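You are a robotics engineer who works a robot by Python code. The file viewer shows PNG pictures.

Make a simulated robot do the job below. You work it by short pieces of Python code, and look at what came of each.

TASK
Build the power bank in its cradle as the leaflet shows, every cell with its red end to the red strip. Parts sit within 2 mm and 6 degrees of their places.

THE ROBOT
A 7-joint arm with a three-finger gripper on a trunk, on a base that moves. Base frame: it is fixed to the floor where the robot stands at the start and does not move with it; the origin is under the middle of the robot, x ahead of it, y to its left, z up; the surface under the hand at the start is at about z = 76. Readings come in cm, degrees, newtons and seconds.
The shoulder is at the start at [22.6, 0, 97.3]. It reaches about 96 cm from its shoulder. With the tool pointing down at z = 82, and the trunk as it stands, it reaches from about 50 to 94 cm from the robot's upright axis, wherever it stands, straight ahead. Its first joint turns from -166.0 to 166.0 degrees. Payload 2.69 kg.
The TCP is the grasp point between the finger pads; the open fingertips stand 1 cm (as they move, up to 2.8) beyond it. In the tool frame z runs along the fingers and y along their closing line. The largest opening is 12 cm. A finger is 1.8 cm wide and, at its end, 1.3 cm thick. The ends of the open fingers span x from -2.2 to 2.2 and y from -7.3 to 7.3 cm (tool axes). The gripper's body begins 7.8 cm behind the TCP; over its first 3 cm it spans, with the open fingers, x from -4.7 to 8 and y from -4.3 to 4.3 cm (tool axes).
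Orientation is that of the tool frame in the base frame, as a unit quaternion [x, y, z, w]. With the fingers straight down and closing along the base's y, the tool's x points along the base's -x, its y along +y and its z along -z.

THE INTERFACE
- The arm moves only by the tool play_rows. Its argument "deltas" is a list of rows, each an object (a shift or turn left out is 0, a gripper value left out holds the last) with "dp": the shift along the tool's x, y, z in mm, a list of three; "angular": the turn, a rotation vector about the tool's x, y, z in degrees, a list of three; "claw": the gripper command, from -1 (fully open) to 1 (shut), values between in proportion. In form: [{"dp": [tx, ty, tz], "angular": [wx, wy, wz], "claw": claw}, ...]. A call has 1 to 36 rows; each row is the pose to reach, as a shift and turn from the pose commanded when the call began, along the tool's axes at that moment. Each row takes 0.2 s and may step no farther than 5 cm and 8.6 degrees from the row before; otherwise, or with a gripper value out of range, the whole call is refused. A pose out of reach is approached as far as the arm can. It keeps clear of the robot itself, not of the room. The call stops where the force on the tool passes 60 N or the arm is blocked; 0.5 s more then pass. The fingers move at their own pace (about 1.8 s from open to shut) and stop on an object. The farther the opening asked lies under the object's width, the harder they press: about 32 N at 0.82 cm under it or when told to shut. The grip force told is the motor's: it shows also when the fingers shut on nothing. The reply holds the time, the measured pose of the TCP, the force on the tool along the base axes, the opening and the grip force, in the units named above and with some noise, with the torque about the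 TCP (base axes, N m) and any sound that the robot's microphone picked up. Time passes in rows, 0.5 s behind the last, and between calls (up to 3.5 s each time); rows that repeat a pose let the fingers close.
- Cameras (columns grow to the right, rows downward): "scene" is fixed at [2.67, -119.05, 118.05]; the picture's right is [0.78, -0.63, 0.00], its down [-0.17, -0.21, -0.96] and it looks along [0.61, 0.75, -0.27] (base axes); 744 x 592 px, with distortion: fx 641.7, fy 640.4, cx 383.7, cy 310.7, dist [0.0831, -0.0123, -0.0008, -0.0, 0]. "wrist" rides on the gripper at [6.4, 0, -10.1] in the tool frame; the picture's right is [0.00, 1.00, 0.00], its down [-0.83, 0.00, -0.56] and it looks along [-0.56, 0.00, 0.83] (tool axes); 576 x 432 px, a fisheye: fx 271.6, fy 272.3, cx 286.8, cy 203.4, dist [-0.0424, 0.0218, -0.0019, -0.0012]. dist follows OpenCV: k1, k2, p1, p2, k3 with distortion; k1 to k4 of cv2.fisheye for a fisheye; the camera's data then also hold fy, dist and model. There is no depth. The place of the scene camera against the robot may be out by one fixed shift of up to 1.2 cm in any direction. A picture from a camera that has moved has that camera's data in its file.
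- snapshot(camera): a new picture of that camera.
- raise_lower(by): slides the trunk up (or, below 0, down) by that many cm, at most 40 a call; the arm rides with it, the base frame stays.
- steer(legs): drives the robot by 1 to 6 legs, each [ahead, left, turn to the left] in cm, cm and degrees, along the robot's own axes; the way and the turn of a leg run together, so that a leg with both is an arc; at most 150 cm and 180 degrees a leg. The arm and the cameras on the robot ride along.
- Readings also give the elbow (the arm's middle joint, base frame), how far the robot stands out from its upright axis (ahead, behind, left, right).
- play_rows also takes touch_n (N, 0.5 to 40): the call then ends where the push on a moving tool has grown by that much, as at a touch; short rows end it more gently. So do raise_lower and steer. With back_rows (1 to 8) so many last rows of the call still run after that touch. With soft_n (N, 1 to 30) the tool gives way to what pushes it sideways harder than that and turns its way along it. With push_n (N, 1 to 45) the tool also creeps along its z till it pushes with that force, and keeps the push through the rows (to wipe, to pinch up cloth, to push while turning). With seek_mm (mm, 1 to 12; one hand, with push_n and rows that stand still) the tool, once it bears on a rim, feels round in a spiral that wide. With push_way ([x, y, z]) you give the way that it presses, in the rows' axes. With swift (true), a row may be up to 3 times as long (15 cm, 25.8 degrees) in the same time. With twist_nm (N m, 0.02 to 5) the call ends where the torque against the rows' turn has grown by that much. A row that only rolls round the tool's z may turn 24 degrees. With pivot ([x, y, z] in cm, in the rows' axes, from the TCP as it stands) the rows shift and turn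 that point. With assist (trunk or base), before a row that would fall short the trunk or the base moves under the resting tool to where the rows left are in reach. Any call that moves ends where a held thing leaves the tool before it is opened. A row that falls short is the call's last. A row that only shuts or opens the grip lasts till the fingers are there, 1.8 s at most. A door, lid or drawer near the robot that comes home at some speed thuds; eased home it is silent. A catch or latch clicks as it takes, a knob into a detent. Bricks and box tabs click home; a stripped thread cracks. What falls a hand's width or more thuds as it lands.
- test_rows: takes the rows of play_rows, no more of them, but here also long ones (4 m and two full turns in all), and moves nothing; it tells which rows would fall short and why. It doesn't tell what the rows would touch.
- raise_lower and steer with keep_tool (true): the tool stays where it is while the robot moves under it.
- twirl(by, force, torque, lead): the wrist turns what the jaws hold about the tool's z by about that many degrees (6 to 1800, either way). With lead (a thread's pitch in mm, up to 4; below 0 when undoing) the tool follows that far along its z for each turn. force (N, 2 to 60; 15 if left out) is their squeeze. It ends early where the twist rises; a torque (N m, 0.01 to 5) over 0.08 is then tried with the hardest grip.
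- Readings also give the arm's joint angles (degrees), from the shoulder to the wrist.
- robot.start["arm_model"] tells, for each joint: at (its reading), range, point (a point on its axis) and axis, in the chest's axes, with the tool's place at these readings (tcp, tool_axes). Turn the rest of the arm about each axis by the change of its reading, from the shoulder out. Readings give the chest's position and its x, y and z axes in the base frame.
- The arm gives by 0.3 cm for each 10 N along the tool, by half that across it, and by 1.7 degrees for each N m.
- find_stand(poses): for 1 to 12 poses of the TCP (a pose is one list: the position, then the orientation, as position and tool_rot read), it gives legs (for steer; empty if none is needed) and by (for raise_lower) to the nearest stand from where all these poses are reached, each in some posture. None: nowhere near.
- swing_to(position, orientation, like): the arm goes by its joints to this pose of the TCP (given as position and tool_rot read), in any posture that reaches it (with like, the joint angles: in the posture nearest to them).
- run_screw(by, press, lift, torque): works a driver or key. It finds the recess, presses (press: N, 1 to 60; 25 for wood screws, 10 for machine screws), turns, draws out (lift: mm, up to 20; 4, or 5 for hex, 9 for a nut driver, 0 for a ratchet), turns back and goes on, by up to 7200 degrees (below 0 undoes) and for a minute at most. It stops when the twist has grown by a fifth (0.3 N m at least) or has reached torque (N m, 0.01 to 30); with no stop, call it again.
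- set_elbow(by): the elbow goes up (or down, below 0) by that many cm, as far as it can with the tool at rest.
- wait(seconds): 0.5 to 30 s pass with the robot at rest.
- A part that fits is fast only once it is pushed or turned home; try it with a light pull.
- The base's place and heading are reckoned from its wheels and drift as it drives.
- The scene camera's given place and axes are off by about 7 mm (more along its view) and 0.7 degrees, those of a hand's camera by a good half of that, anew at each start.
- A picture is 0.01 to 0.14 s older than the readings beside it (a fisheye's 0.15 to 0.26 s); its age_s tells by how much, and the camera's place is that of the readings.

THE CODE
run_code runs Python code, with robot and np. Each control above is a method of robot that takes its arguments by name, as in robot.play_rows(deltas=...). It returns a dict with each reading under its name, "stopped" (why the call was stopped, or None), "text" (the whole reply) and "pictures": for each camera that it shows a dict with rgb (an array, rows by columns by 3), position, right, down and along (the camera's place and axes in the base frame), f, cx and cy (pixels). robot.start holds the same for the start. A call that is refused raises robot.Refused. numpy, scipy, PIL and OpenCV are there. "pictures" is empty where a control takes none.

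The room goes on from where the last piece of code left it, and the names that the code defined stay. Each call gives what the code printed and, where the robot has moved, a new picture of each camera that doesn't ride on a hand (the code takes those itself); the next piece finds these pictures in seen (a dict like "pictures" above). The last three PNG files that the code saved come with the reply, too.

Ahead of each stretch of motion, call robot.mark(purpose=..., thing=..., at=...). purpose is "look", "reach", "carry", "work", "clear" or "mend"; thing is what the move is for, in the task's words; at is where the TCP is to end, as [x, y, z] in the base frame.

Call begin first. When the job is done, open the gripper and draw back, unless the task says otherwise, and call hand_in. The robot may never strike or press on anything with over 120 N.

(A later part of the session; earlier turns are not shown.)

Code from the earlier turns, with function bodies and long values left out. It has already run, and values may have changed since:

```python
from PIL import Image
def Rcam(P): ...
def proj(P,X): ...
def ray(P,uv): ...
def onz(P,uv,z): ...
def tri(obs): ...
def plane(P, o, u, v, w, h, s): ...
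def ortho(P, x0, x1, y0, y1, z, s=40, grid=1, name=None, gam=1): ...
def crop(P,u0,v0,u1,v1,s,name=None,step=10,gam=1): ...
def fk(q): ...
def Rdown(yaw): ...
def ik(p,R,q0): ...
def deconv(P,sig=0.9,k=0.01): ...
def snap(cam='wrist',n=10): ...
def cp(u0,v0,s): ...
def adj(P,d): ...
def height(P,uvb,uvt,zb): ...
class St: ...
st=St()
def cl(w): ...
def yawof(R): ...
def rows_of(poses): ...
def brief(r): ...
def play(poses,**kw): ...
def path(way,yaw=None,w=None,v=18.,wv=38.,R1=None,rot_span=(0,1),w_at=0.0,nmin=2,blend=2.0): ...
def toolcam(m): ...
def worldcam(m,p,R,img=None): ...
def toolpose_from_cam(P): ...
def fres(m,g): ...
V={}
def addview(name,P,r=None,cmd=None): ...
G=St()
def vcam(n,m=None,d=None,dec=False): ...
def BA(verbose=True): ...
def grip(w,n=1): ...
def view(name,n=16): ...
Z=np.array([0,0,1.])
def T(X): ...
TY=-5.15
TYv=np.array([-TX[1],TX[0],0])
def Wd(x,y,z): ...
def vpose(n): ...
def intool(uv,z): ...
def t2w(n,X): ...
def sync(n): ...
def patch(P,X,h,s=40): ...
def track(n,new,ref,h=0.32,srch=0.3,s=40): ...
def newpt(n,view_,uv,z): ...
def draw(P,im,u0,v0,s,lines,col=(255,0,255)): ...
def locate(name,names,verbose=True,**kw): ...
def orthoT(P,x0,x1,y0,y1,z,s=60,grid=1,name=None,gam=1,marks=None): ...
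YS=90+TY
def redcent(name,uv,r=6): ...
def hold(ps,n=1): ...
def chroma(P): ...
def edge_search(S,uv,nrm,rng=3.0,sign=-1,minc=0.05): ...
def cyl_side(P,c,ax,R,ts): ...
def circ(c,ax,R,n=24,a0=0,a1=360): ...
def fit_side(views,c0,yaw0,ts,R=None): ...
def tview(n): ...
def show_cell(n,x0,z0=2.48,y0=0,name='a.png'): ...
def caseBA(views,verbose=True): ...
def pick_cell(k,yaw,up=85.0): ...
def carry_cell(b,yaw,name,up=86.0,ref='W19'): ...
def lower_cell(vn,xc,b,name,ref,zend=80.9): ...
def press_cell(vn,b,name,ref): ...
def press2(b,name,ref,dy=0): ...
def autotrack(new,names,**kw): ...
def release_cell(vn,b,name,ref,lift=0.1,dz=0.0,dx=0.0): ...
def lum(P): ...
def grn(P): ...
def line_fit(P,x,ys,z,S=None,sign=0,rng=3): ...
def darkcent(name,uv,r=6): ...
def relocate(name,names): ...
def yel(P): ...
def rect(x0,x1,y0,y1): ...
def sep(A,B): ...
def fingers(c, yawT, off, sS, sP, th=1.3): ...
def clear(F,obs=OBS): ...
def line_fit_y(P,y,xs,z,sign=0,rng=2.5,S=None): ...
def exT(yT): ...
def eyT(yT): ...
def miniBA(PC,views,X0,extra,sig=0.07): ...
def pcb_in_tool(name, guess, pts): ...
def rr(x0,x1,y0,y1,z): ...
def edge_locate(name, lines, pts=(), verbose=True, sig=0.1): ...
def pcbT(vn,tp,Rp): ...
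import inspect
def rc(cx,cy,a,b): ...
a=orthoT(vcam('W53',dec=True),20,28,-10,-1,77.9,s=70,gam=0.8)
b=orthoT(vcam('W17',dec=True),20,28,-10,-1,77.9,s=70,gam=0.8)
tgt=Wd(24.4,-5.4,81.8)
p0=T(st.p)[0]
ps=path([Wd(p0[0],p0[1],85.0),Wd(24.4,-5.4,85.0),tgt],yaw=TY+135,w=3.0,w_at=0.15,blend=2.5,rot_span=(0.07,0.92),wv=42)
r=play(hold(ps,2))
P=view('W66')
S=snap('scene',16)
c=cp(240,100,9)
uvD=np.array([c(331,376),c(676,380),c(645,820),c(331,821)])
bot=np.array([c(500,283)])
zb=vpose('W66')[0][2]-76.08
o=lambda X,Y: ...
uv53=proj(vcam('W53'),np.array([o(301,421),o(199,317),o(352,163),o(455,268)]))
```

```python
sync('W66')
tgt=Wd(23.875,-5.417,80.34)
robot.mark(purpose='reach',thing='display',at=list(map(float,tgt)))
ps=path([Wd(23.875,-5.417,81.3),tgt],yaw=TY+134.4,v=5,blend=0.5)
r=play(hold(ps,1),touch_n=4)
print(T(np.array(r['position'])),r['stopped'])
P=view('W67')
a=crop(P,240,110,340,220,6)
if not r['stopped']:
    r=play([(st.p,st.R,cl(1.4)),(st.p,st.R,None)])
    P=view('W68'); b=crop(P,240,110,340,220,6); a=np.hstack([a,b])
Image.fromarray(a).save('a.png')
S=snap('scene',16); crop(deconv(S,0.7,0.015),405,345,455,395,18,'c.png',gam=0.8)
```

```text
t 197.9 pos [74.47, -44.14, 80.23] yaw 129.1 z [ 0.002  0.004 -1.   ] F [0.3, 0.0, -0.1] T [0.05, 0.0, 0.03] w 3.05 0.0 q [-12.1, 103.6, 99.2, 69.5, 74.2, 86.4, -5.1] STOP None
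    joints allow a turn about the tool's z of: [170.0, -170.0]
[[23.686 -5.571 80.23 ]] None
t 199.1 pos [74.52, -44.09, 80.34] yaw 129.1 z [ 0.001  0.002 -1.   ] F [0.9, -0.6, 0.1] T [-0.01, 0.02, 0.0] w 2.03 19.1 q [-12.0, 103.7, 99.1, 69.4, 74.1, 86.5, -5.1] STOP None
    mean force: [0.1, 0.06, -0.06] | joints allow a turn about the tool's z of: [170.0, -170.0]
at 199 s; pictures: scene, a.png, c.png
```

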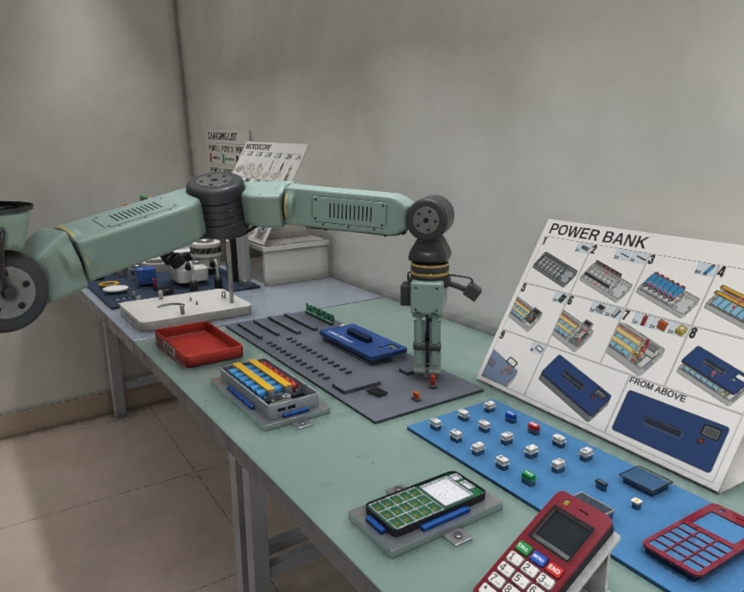

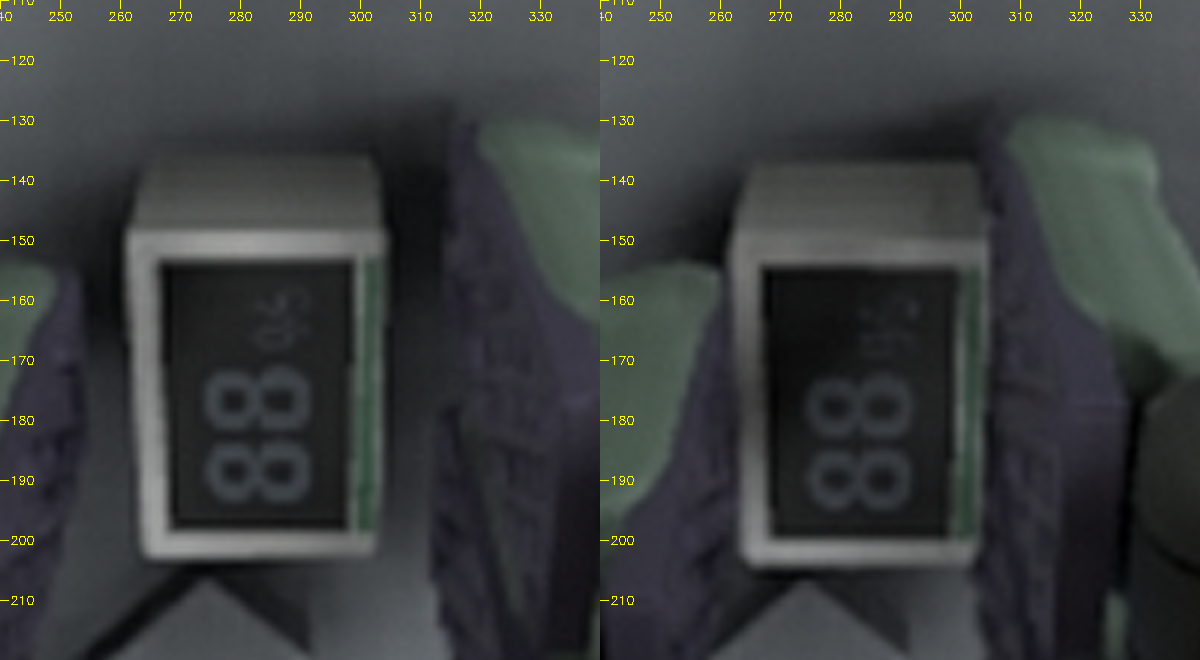

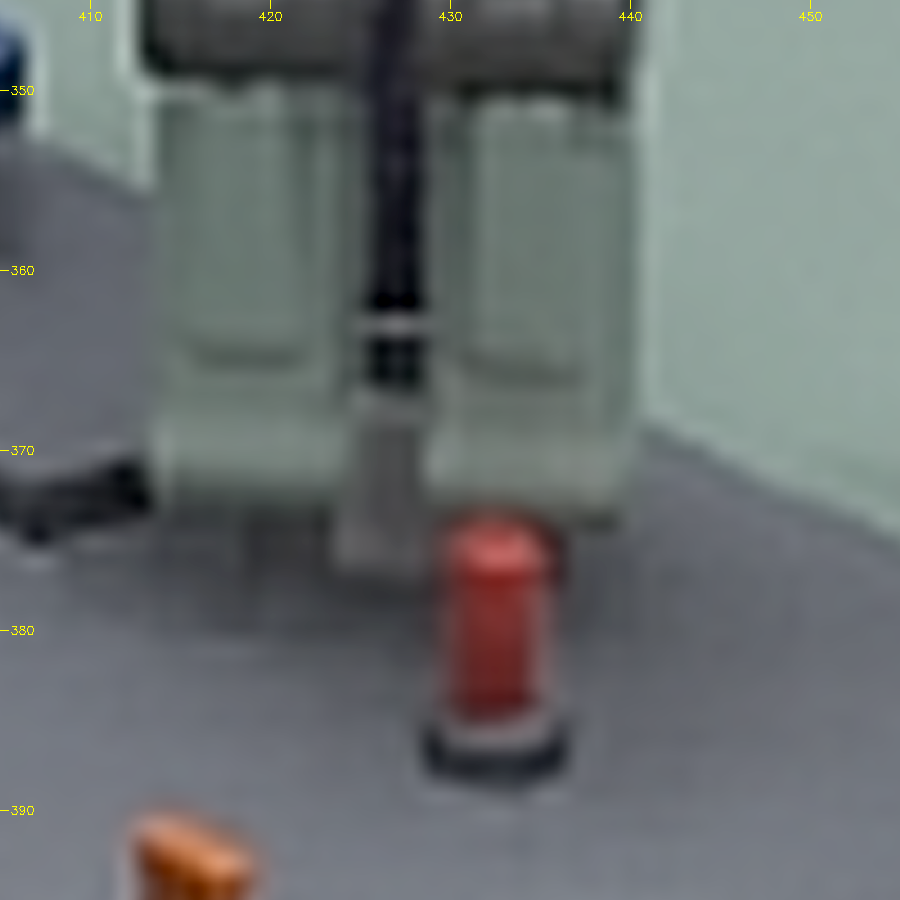

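```python
Sc=vcam('S')
for nm,X in dict(tip_pad=[0,1.0,2.82],tip_back=[0,2.3,2.82],tip_mid=[0,1.8,2.82],top=[0,1.0,2.52],bot=[0,1.0,4.26],topfar=[0,-1.0,2.52],e1=[2.2,2.3,2.5],e2=[-2.2,2.3,2.5]).items():
    print(nm,proj(Sc,t2w('W68',np.array([X]))).round(1))
c=cp(240,110,6)
uv=np.array([c(731-600,233),c(991-600,235),c(977-600,568),c(745-600,570)]); bot=np.array([c(860-600,160)])
print(T(vpose('W68')[0]))
print('bot',intool(bot,80.32-76.08))
for z in [2.2,2.3,2.4,2.5,2.6]:
    X=intool(uv,z); print(z,'near x',X[:2,0].mean().round(3),'ctr',X.mean(0).round(3),round((X[0,0]+X[1,0]-X[2,0]-X[3,0])/2,3),round((X[1,1]+X[2,1]-X[0,1]-X[3,1])/2,3))
```

```text
tip_pad [[426.2 370.8]]
tip_back [[425.2 373.6]]
tip_mid [[425.6 372.5]]
top [[426.2 369.2]]
bot [[426.1 378.6]]
topfar [[427.7 365.1]]
e1 [[438.2 372.6]]
e2 [[412.3 371. ]]
[[23.78  -5.523 80.343]]
bot [[ 1.3289632  -0.05073684  4.24      ]]
2.2 near x 1.46 ctr [-0.126 -0.028  2.2  ] 3.172 2.039
2.3 near x 1.418 ctr [-0.181 -0.029  2.3  ] 3.198 2.057
2.4 near x 1.377 ctr [-0.236 -0.031  2.4  ] 3.225 2.074
2.5 near x 1.335 ctr [-0.291 -0.032  2.5  ] 3.252 2.091
2.6 near x 1.293 ctr [-0.346 -0.034  2.6  ] 3.279 2.109
at 199 s; pictures: none, as the robot has not moved
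```

```python
from scipy.ndimage import map_coordinates
def prof(P,A,B,n=200,wid=None):
    g=P['rgb'].astype(float).mean(2)
    t=np.linspace(0,1,n); uv=np.array(A)[None]+(np.array(B,float)-np.array(A))[None]*t[:,None]
    offs=[(0,0)] if wid is None else wid
    return uv,np.mean([map_coordinates(g,[uv[:,1]+o[1],uv[:,0]+o[0]],order=3) for o in offs],0)
def edge1(P,A,B,sg,wid=None):
    uv,g=prof(P,A,B,200,wid); d=np.gradient(g)*sg; i=np.argmax(d); w=np.clip(d-0.5*d[i],0,None); 
    lo=i;hi=i
    while lo>0 and w[lo-1]>0: lo-=1
    while hi<199 and w[hi+1]>0: hi+=1
    return (uv[lo:hi+1]*w[lo:hi+1,None]).sum(0)/w[lo:hi+1].sum()
H=[(k,0) for k in range(-5,6)];Vv=[(0,k) for k in range(-3,4)]
res={}
for n,u,v0,v1,vm,ul,ur in [('W66',295,146.3,187.6,152,281.2,310),('W67',283,153.3,198.5,160,266.8,299),('W68',283,154.3,199.5,160,267.2,299)]:
    P=tview(n)
    a=edge1(P,(u,v0-2.5),(u,v0+2.5),-1,H); b=edge1(P,(u,v1-2.5),(u,v1+2.5),1,H); l=edge1(P,(ul-2.5,vm),(ul+2.5,vm),-1,Vv); rr=edge1(P,(ur-2.5,vm),(ur+2,vm),1,Vv)
    X=intool(np.array([a,b,l,rr]),0.0); res[n]=X
    print(n,a.round(2),b.round(2),l.round(2),rr.round(2),'len/depth',((X[0,0]-X[1,0])/10.15).round(5),((X[3,1]-X[2,1])/10.15).round(5),V[n]['p'][2].round(3))
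print(toolcam(G.m)['position'])
```

```text
W66 [295.   146.35] [295.   187.77] [281.08 152.  ] [309.63 152.  ] len/depth 0.18083 0.10809 81.872
W67 [283.   153.04] [283.   198.44] [266.69 160.  ] [299.01 160.  ] len/depth 0.20486 0.12406 80.246
W68 [283.   154.16] [283.   199.86] [266.81 160.  ] [299.31 160.  ] len/depth 0.20723 0.12475 80.343
[ 6.3869263   0.13628745 -9.60783243]
at 199 s; pictures: none, as the robot has not moved
```

```python
sync('W68')
tgt=Wd(0.035,-4.44,83.2)
robot.mark(purpose='carry',thing='display',at=list(map(float,Wd(0.035,-4.44,81.85))))
p0=T(st.p)[0]
ps=path([Wd(p0[0],p0[1],85.5),Wd(0.035,-4.44,85.5),tgt],yaw=YS,blend=2.5,rot_span=(0.1,0.9))
r=play(hold(ps,2))
print(T(np.array(r['position'])),r['stopped'])
P=view('W69')
Image.fromarray(P['rgb']).resize((1152,864),Image.BICUBIC).save('b.png')
crop(P,230,90,430,260,5,'a.png',gam=0.8)
S=snap('scene',16); crop(deconv(S,0.7,0.015),255,360,320,420,16,'c.png',gam=0.8)
```

```text
t 201.8 pos [51.16, -41.07, 83.31] yaw 84.6 z [-0.004 -0.004 -1.   ] F [0.6, 0.1, 0.0] T [0.02, -0.05, -0.03] w 2.03 19.2 q [-31.9, 105.4, 83.0, 121.2, 73.0, 87.6, 5.1] STOP None
    mean force: [0.1, 0.01, -0.2] | joints allow a turn about the tool's z of: [170.0, -180.0]
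[[ 0.195 -4.606 83.31 ]] None
at 202 s; pictures: scene, b.png, a.png, c.png
```

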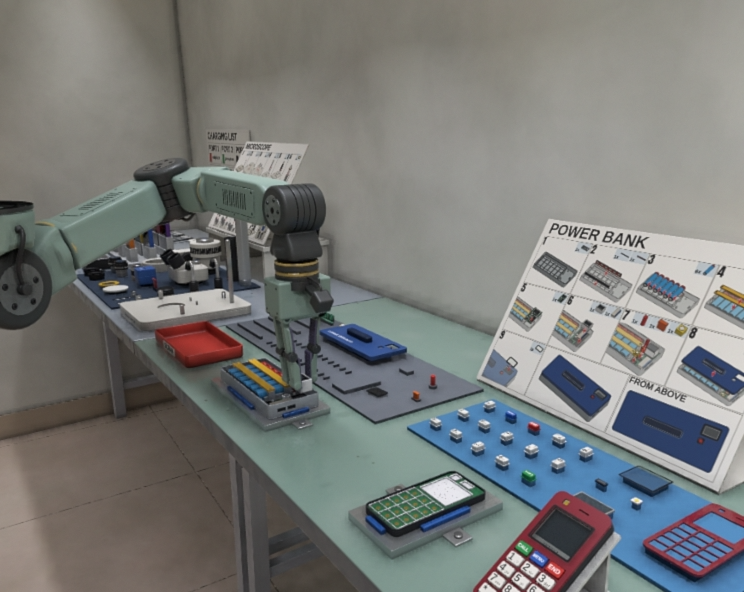

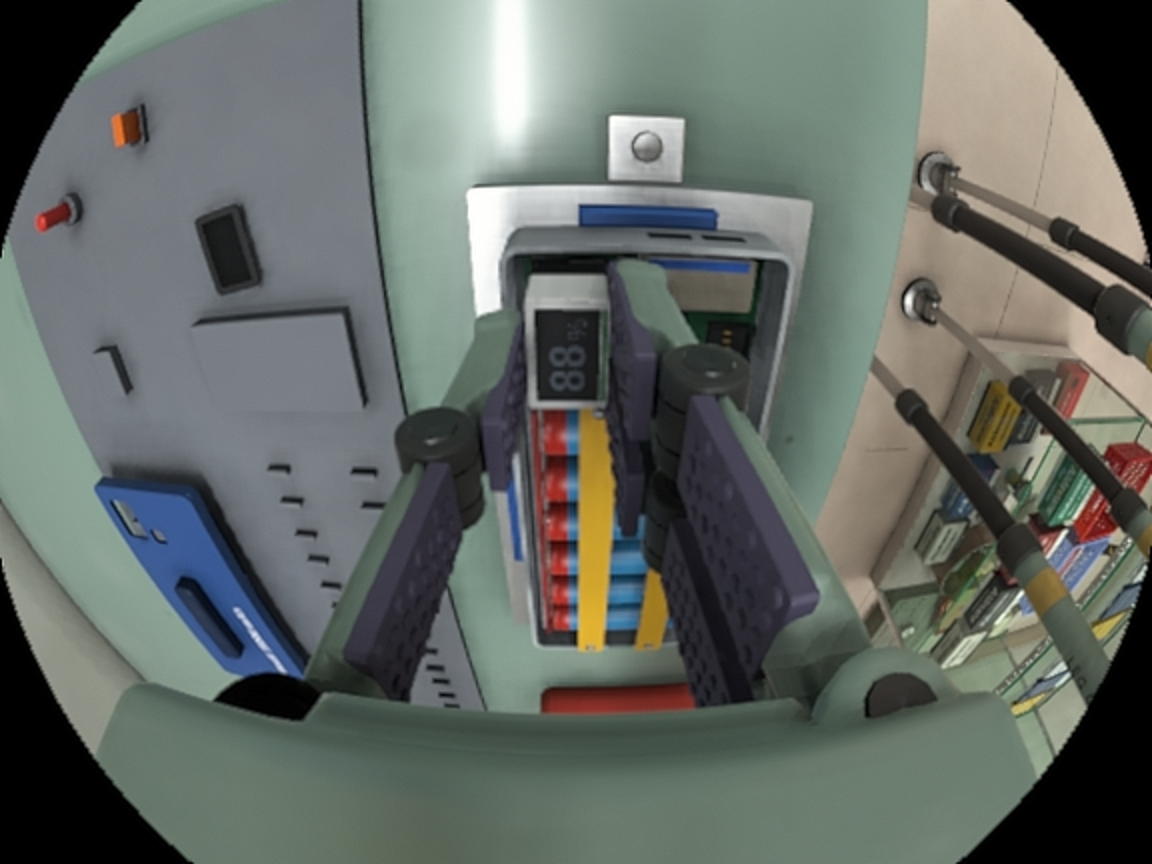

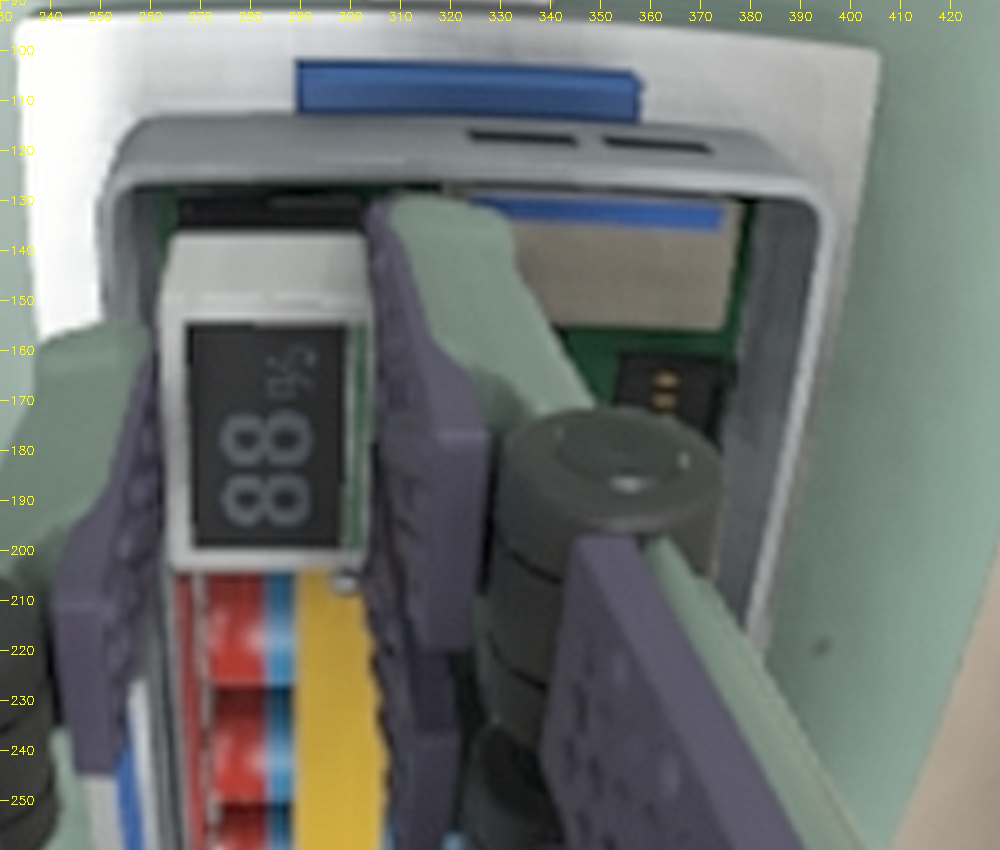

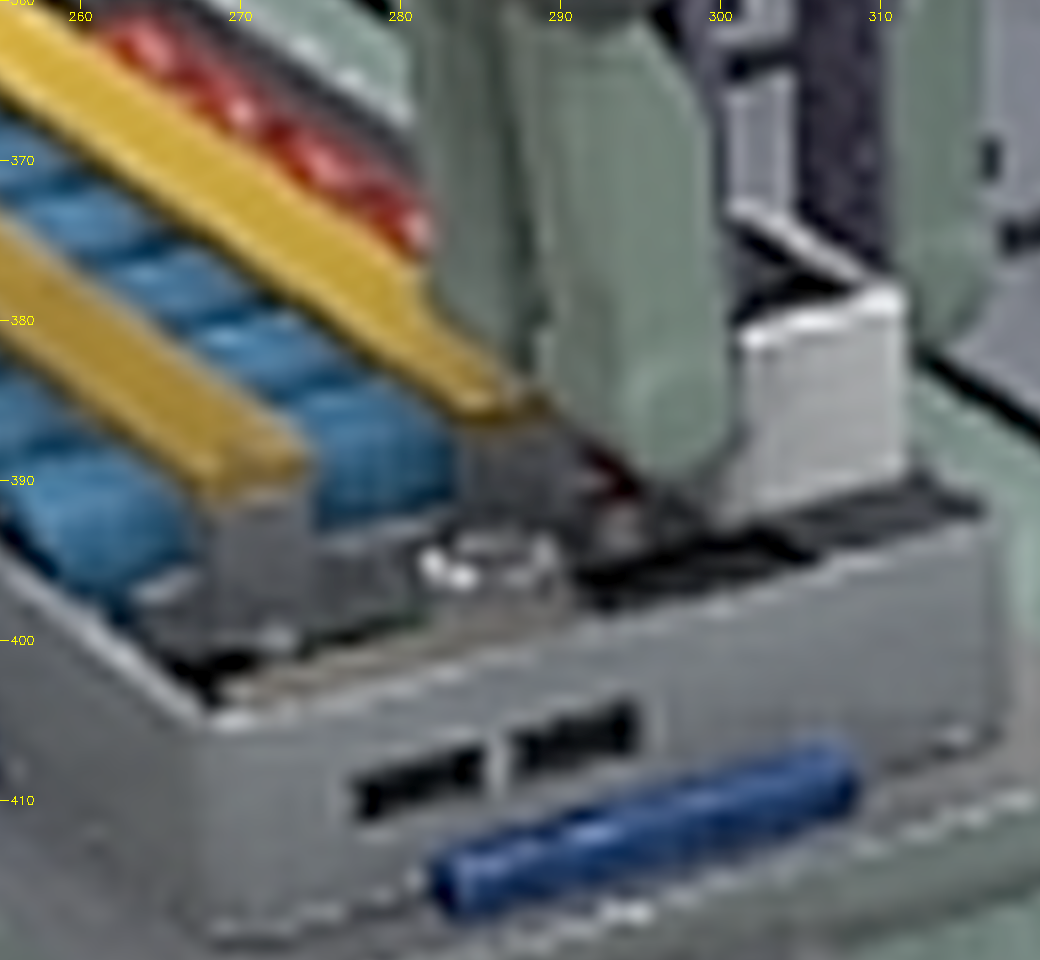

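```python
c=cp(230,90,5)
DL1=Wd(-5.04,-3.35,77.58);DL2=Wd(-5.04,-3.04,77.58)
L69=[((-5.5,-6.385,79),(-3.0,-6.385,79),(0,1),lum,-1,8),((-0.6,-6.385,79),(1.1,-6.385,79),(0,1),lum,-1,8),
     ((-6.24,-5.7,79),(-6.24,-1.0,79),(1,0),lum,-1,10),((-0.26,0,79.31),(-0.26,5,79.31),(1,0),yel,-1,8),((-0.26,5,79.31),(-0.26,11.5,79.31),(1,0),yel,-1,8),
     ((-1.465,3,79.31),(-1.465,11.5,79.31),(1,0),yel,1,8)]
pts=[(DL1,np.array(c(667,379))),(DL2,np.array(c(665,401))),(G.X['pinA'],np.array(c(346,582)))]
print(proj(vcam('W69'),np.array([p[0] for p in pts])),[p[1] for p in pts])
edge_locate('W69',L69,pts,sig=0.15)
P=vcam('W69',dec=True)
orthoT(P,-7,3,-7.5,-1,77.58,s=90,name='a.png',gam=0.5,marks=[rc(0.065,-4.17,2.2,3.15)])
cs=cp(255,360,16)
for zt in [2.0,2.2,2.5]:
    print(zt,proj(Sc,t2w('W69',np.array([[1.3,-1.03,zt],[1.3,1.0,zt],[-1.7,-1.03,zt],[1.3,-1.03,zt+1.74],[1.3,1.0,zt+1.74]]))).round(1).tolist())
print([np.round(cs(*p),1) for p in [(905,287),(742,325),(735,200),(908,478),(735,520)]])
print(proj(Sc,t2w('W69',np.array([[2.2,1.0,2.82],[2.2,1.6,2.82],[2.2,2.3,2.82],[0.9,-1.6,2.82]]))).round(1).tolist())
print(proj(Sc,np.array([Wd(1.83,-6.5,79),Wd(-6.35,-6.5,79),Wd(-1.93,-3.165,78.4),G.X['pinB']])).round(1).tolist())
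```

```text
[[363.3859237  167.45375849]
 [362.7699158  171.68195807]
 [299.80311514 206.40993774]] [array([363.4, 165.8]), array([363. , 170.2]), array([299.2, 206.4])]
W69 [(8, 0.29), (8, -0.3), (10, -0.11), (8, -0.06), (8, -0.07), (8, -0.03)] T [ 3.3000e-02 -4.4060e+00  8.3236e+01] yaw 84.69 z [-0.005  -0.0053 -1.    ] d [-0.05  0.15 -0.12]
2.0 [[309.9, 377.9], [297.9, 380.8], [300.8, 372.1], [310.4, 388.5], [298.4, 391.6]]
2.2 [[310.0, 379.1], [297.9, 382.0], [300.9, 373.3], [310.4, 389.8], [298.4, 392.8]]
2.5 [[310.1, 380.9], [298.0, 383.9], [300.9, 375.1], [310.5, 391.6], [298.5, 394.7]]
[array([311.6, 377.9]), array([301.4, 380.3]), array([300.9, 372.5]), array([311.8, 389.9]), array([300.9, 392.5])]
[[300.9, 387.7], [297.2, 388.6], [293.0, 389.7], [312.2, 381.3]]
[[317.5, 392.0], [267.7, 405.2], [285.4, 394.4], [269.9, 388.1]]
at 202 s; pictures: a.png
```

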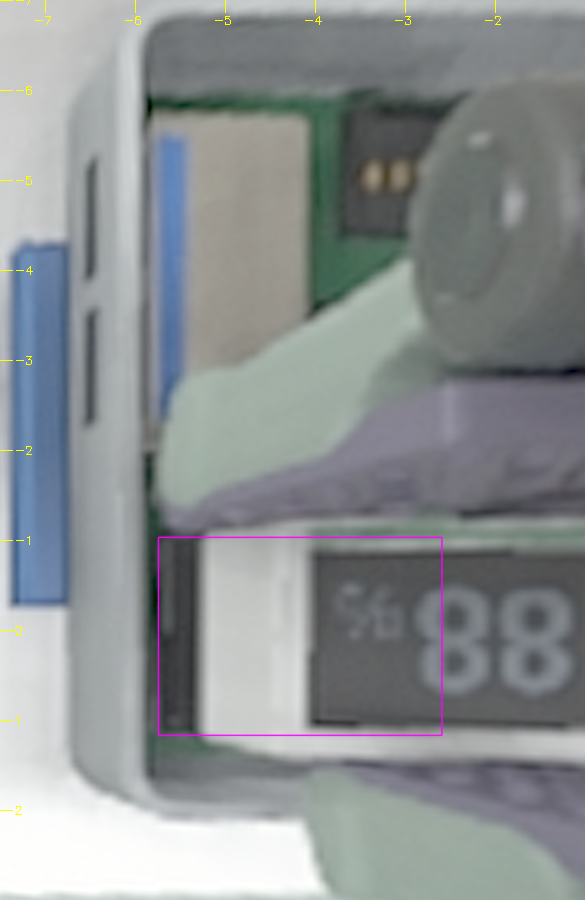

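```python
Pw=vcam('W69',dec=True)
crop(Pw,250,125,320,215,12,'a.png',step=5)
p,R=vpose('W69')
for uw,us in [((261.9,148.8),(311.6,377.9)),((264.3,136.4),(311.8,389.9))]:
    X=tri([(Pw,np.array(uw)),(Sc,np.array(us))]); X=X[0] if isinstance(X,tuple) else X
    print(T(X),(X-p)@R, proj(Pw,X),proj(Sc,X))
crop(deconv(S,0.7,0.015),290,365,320,400,28,'c.png',step=5)
```

```text
[[ 1.082 -6.053 81.339]] [ 1.63295789 -1.06232342  1.90216374] [[260.61009395 148.06838038]] [[311.14585873 377.86523049]]
[[ 1.108 -5.936 79.333]] [ 1.50413817 -1.09691896  3.90691741] [[263.37845648 135.89085046]] [[311.43058976 389.87956143]]
at 202 s; pictures: a.png, c.png
```

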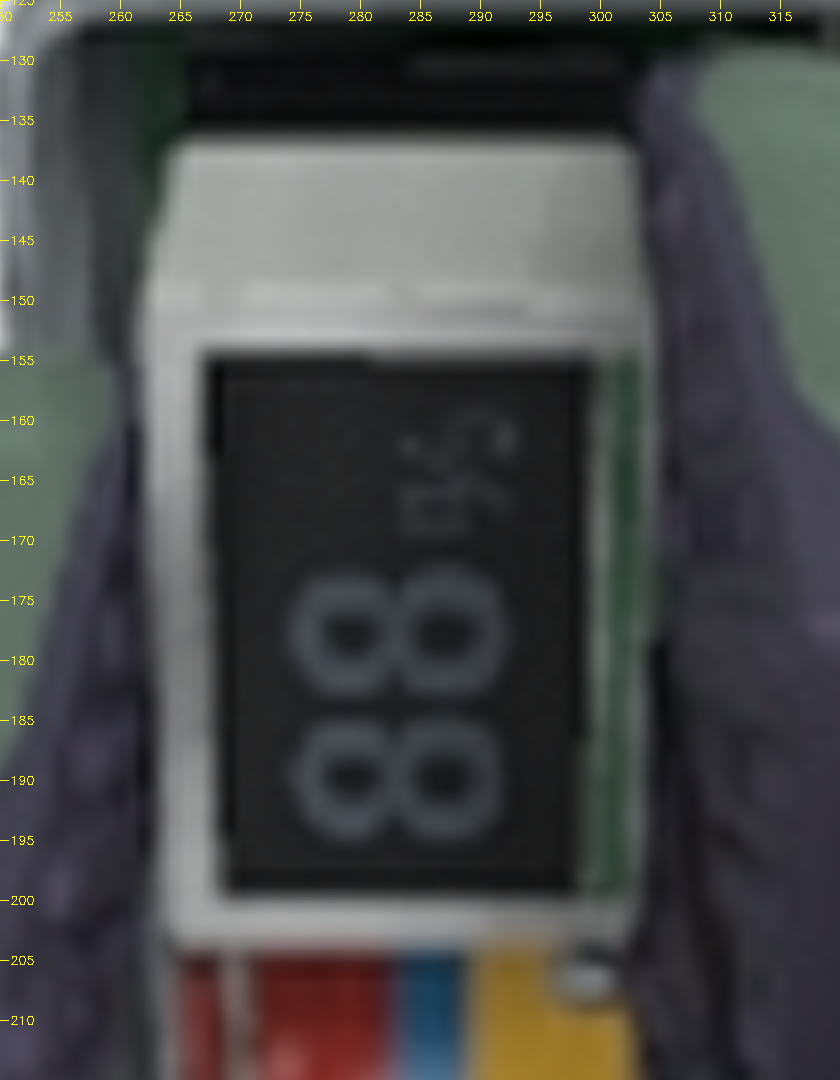

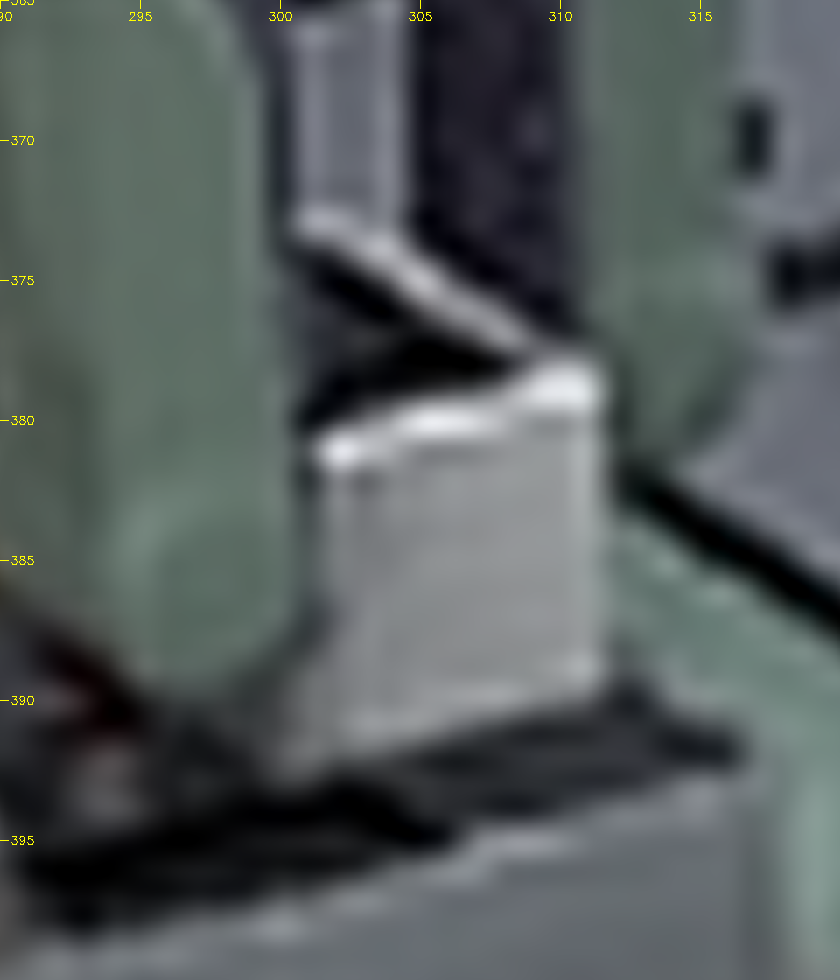

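```python
a=crop(vcam('W66',dec=True),360,115,470,200,8,step=10)
b=crop(vcam('W59',dec=True),350,95,470,190,7,step=10)
Image.fromarray(a).save('a.png');Image.fromarray(b).save('b.png')
crop(deconv(S,0.7,0.015),365,355,495,430,9,'c.png',step=10)
print(T(vpose('W67')[0]),T(vpose('W68')[0]))
```

```text
[[23.734 -5.558 80.246]] [[23.78  -5.523 80.343]]
at 202 s; pictures: a.png, b.png, c.png
```

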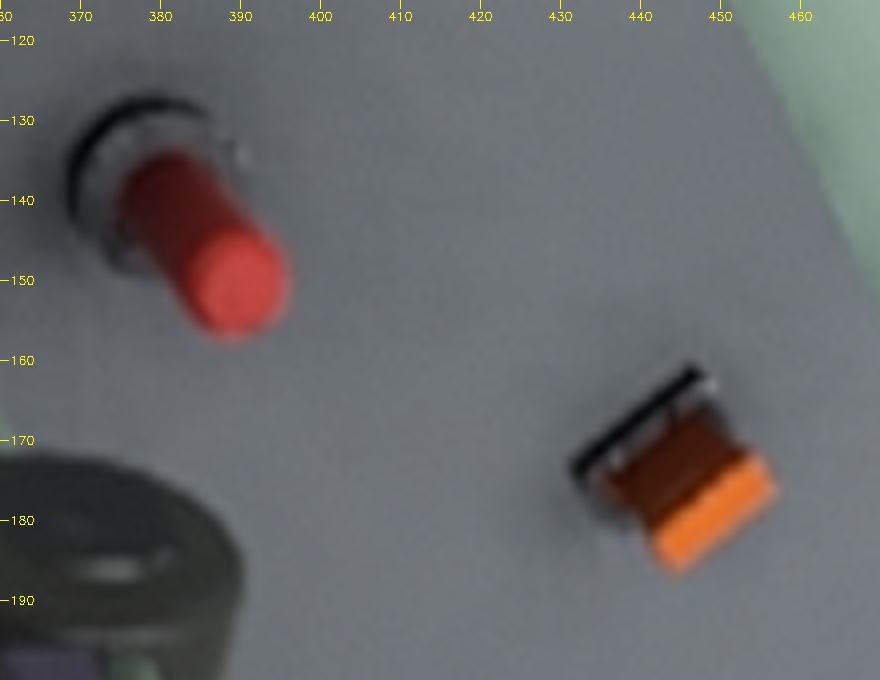

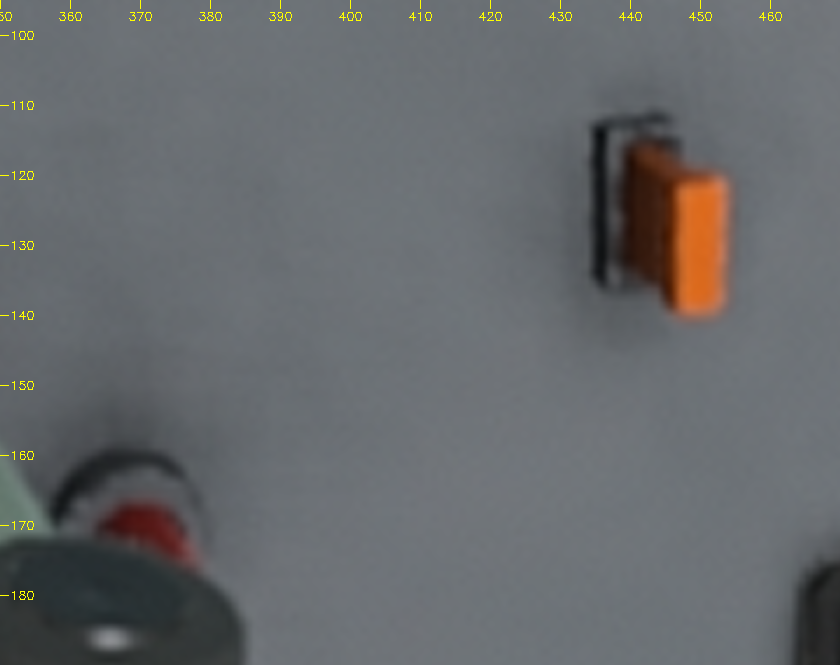

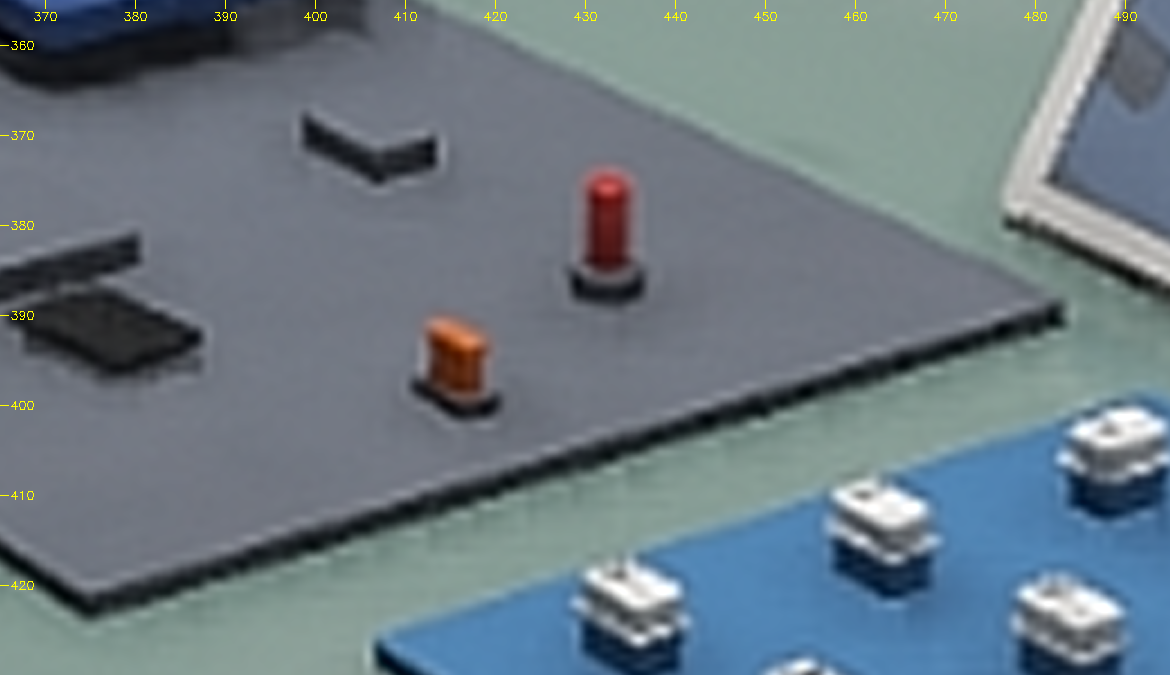

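```python
def tr(obs,lab=''):
    ob=[(vcam(n),np.array(uv,float)) for n,uv in obs]
    X=tri(ob); X=X[0] if isinstance(X,tuple) else X
    print(lab,T(X)[0].round(2),[ (proj(P,X)[0]-uv).round(1).tolist() for P,uv in ob]); return X
a=cp(360,115,8);b=cp(350,95,7);s_=cp(365,355,9)
tr([('W66',a(240,285)),('S',s_(608,182))],'button top')
tr([('W66',a(716,513)),('W59',b(700,245)),('S',s_(456,332))],'fuse top')
tr([('W66',a(716,513)),('W59',b(700,245))],'fuse top wrist only')
tr([('W66',(495.5,221.5)),('W59',(536.5,80.5)),('S',s_(92,596))],'mat corner -x-y')
tr([('W66',(495.5,221.5)),('W59',(536.5,80.5))],'mat corner -x-y wrist')
tr([('W66',(370.5,1.5)),('W59',(241,114.5)),('S',s_(1062,302))],'mat corner +x-y')
tr([('W66',(370.5,1.5)),('W59',(241,114.5))],'mat corner +x-y wrist')
```

```text
button top [ 21.26 -10.08  78.42] [[0.1, -1.5], [-0.5, -0.2]]
fuse top [ 16.07 -12.34  77.55] [[-0.2, -0.8], [-0.2, -0.7], [-0.4, -0.4]]
fuse top wrist only [ 16.09 -12.32  77.63] [[-0.1, -0.2], [0.2, 0.1]]
mat corner -x-y [  6.58 -15.01  76.2 ] [[0.3, -0.5], [-0.7, -0.4], [-0.6, -0.4]]
mat corner -x-y wrist [  6.45 -14.98  76.16] [[0.0, 0.1], [-0.2, -0.1]]
mat corner +x-y [ 27.9  -15.    76.14] [[-1.3, -1.0], [-0.3, -2.0], [-0.7, -0.3]]
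mat corner +x-y wrist [ 27.84 -14.94  76.4 ] [[-0.1, -0.3], [0.3, 0.1]]
at 202 s; pictures: none, as the robot has not moved
```

```python
sync('W69')
ps=path([Wd(0.02,-4.19,82.8),Wd(0.02,-4.19,81.93)],yaw=YS,v=3,blend=0.3)
r=play(hold(ps,2),touch_n=3)
print(T(np.array(r['position'])),r['stopped'])
P=view('W70')
crop(P,230,90,430,260,5,'a.png',gam=0.8)
S=snap('scene',16); crop(deconv(S,0.7,0.015),275,365,325,410,20,'c.png',gam=0.8)
```

```text
t 203.0 pos [51.1, -40.6, 81.92] yaw 85.2 z [ 0.     0.003 -1.   ] F [-0.2, 0.0, 0.3] T [-0.01, 0.02, 0.03] w 2.03 18.6 q [-32.0, 104.9, 84.7, 122.1, 74.7, 86.7, 4.2] STOP None
    mean force: [-0.18, 0.12, -0.42] | joints allow a turn about the tool's z of: [170.0, -180.0]
[[ 0.093 -4.143 81.92 ]] None
at 203 s; pictures: scene, a.png, c.png
```

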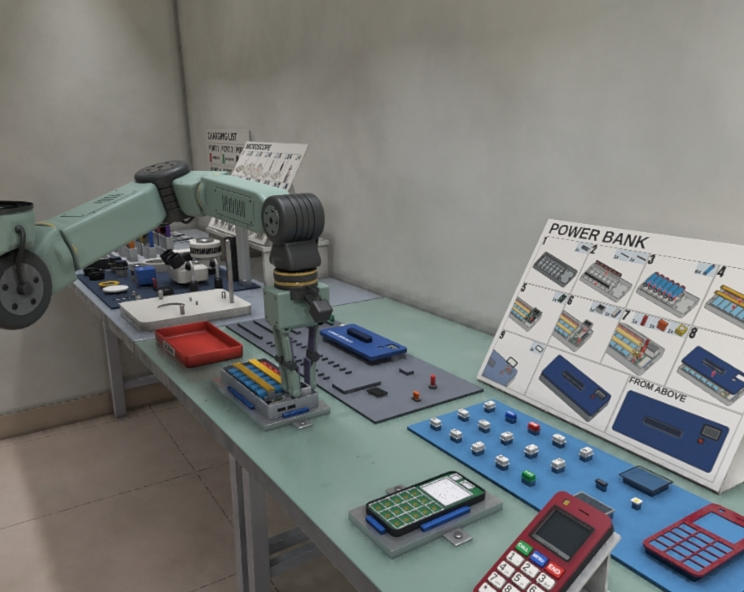

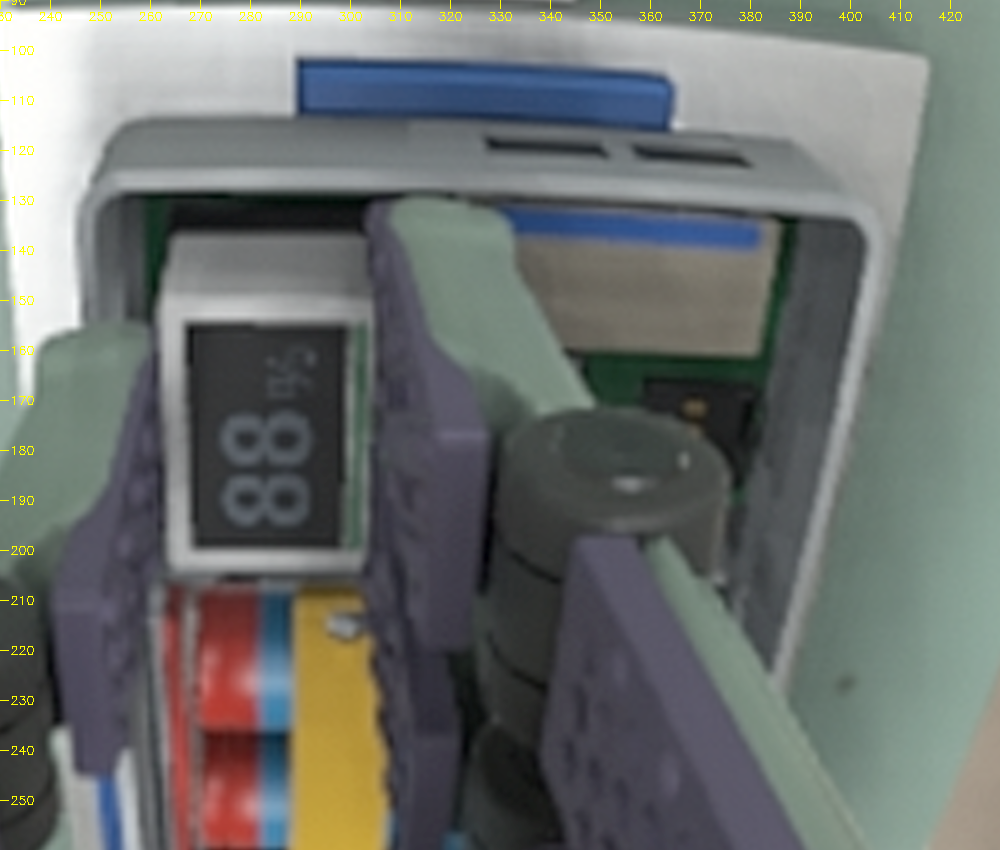

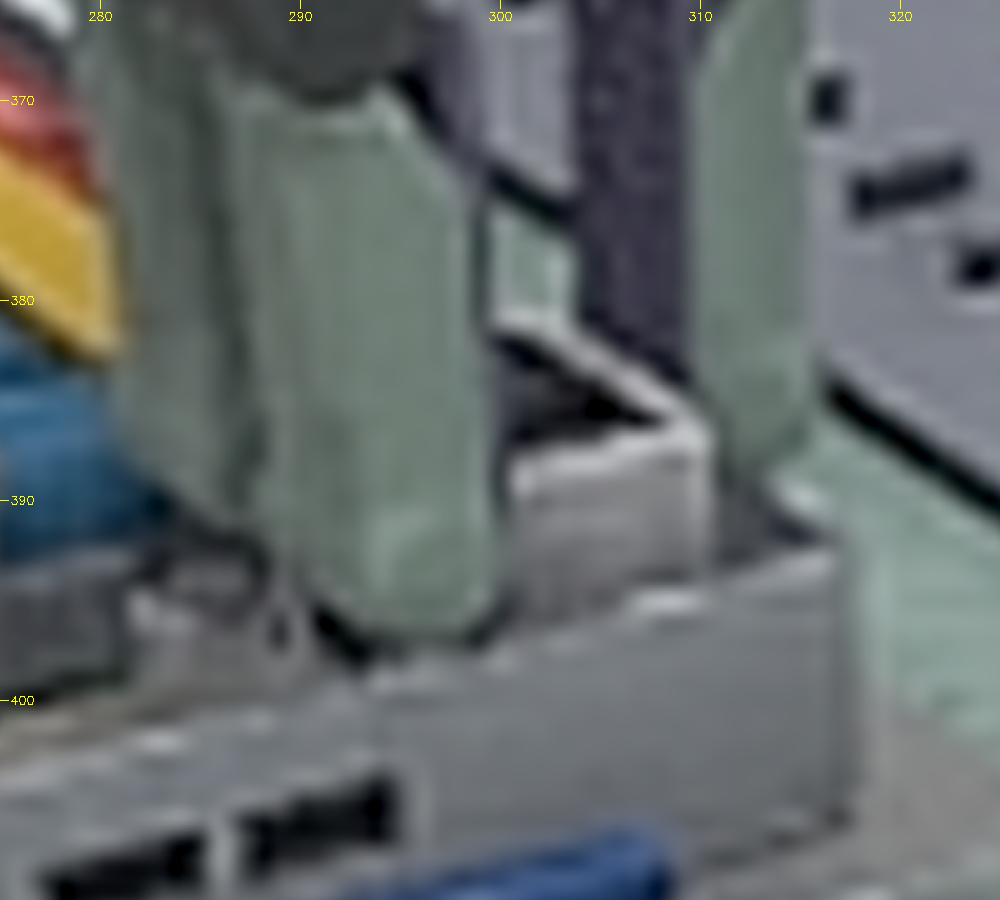

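```python
c=cp(230,90,5)
pts=[(DL1,np.array(c(695,407))),(G.X['pinA'],np.array(c(345,625)))]
edge_locate('W70',L69+[((-0.7,-1.81,79.31),(-0.35,-1.81,79.31),(0,1),yel,1,4)],pts,sig=0.15)
P=vcam('W70',dec=True)
B=T(t2w('W70',np.array([[-0.03,-0.04,3.85]])));print(B)
print(T(onz(P,np.array([c(695,407)]),77.58)))
# socket's side edges and display's bottom edge
print(T(onz(P,np.array([c(172,212),c(368,208)]),77.6)))
print(T(t2w('W70',intool(np.array([[264.3,136.5],[303,136.5]]),3.85))))
orthoT(P,-3,3,-7.5,-2,77.58,s=130,name='a.png',gam=0.5,marks=[rc(B[0,0],B[0,1],2.03,3.05)])
```

```text
W70 [(8, 0.16), (8, -0.26), (10, 0.02), (8, -0.04), (8, -0.03), (8, 0.01), (4, 0.6)] T [ 3.0000e-03 -4.1300e+00  8.1972e+01] yaw 85.26 z [ 3.0e-04  2.9e-03 -1.0e+00] d [0.   0.02 0.02]
[[ 4.3000e-02 -4.0890e+00  7.8122e+01]]
[[-5.063 -3.359 77.58 ]]
[[ 1.091 -5.65  77.6  ]
 [-1.029 -5.709 77.6  ]]
[[ 1.058 -5.601 78.118]
 [-0.971 -5.612 78.118]]
at 203 s; pictures: a.png
```

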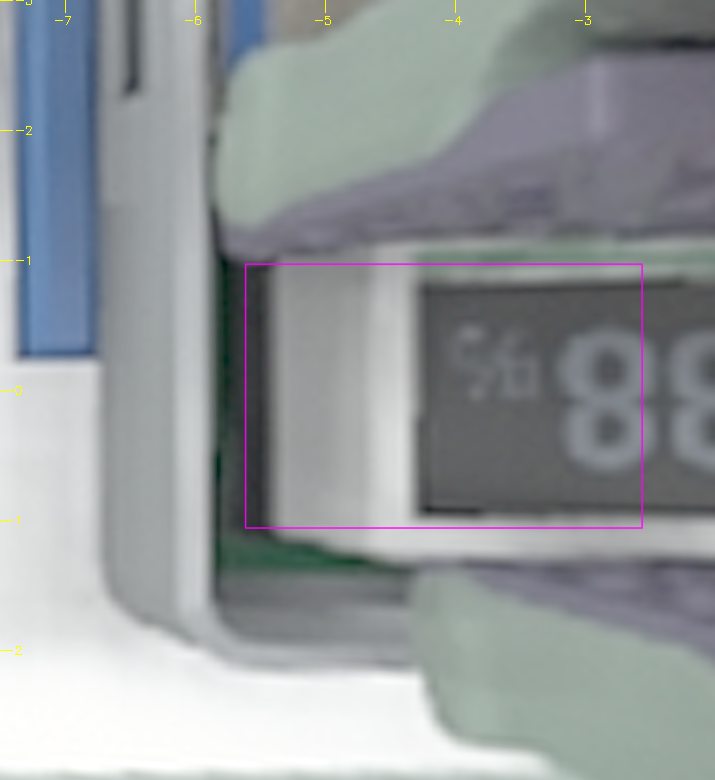

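```python
st.p=st.p+TYv*(-0.08)+Z*(-0.03)
r=play([(st.p,st.R,None),(st.p,st.R,None),(st.p,st.R,cl(2.5)),(st.p,st.R,None),(st.p,st.R,None)])
P=view('W71')
crop(P,230,90,430,260,5,'a.png',gam=0.8)
S=snap('scene',16); crop(deconv(S,0.7,0.015),275,365,325,410,20,'c.png',gam=0.8)
```

```text
t 204.3 pos [51.09, -40.6, 81.93] yaw 85.2 z [ 0.     0.003 -1.   ] F [0.2, -0.2, -0.1] T [0.0, -0.01, 0.02] w 2.44 0.1 q [-32.0, 104.9, 84.6, 122.1, 74.7, 86.7, 4.2] STOP None
    mean force: [-0.01, 0.02, -0.02] | joints allow a turn about the tool's z of: [170.0, -180.0]
at 204 s; pictures: scene, a.png, c.png
```

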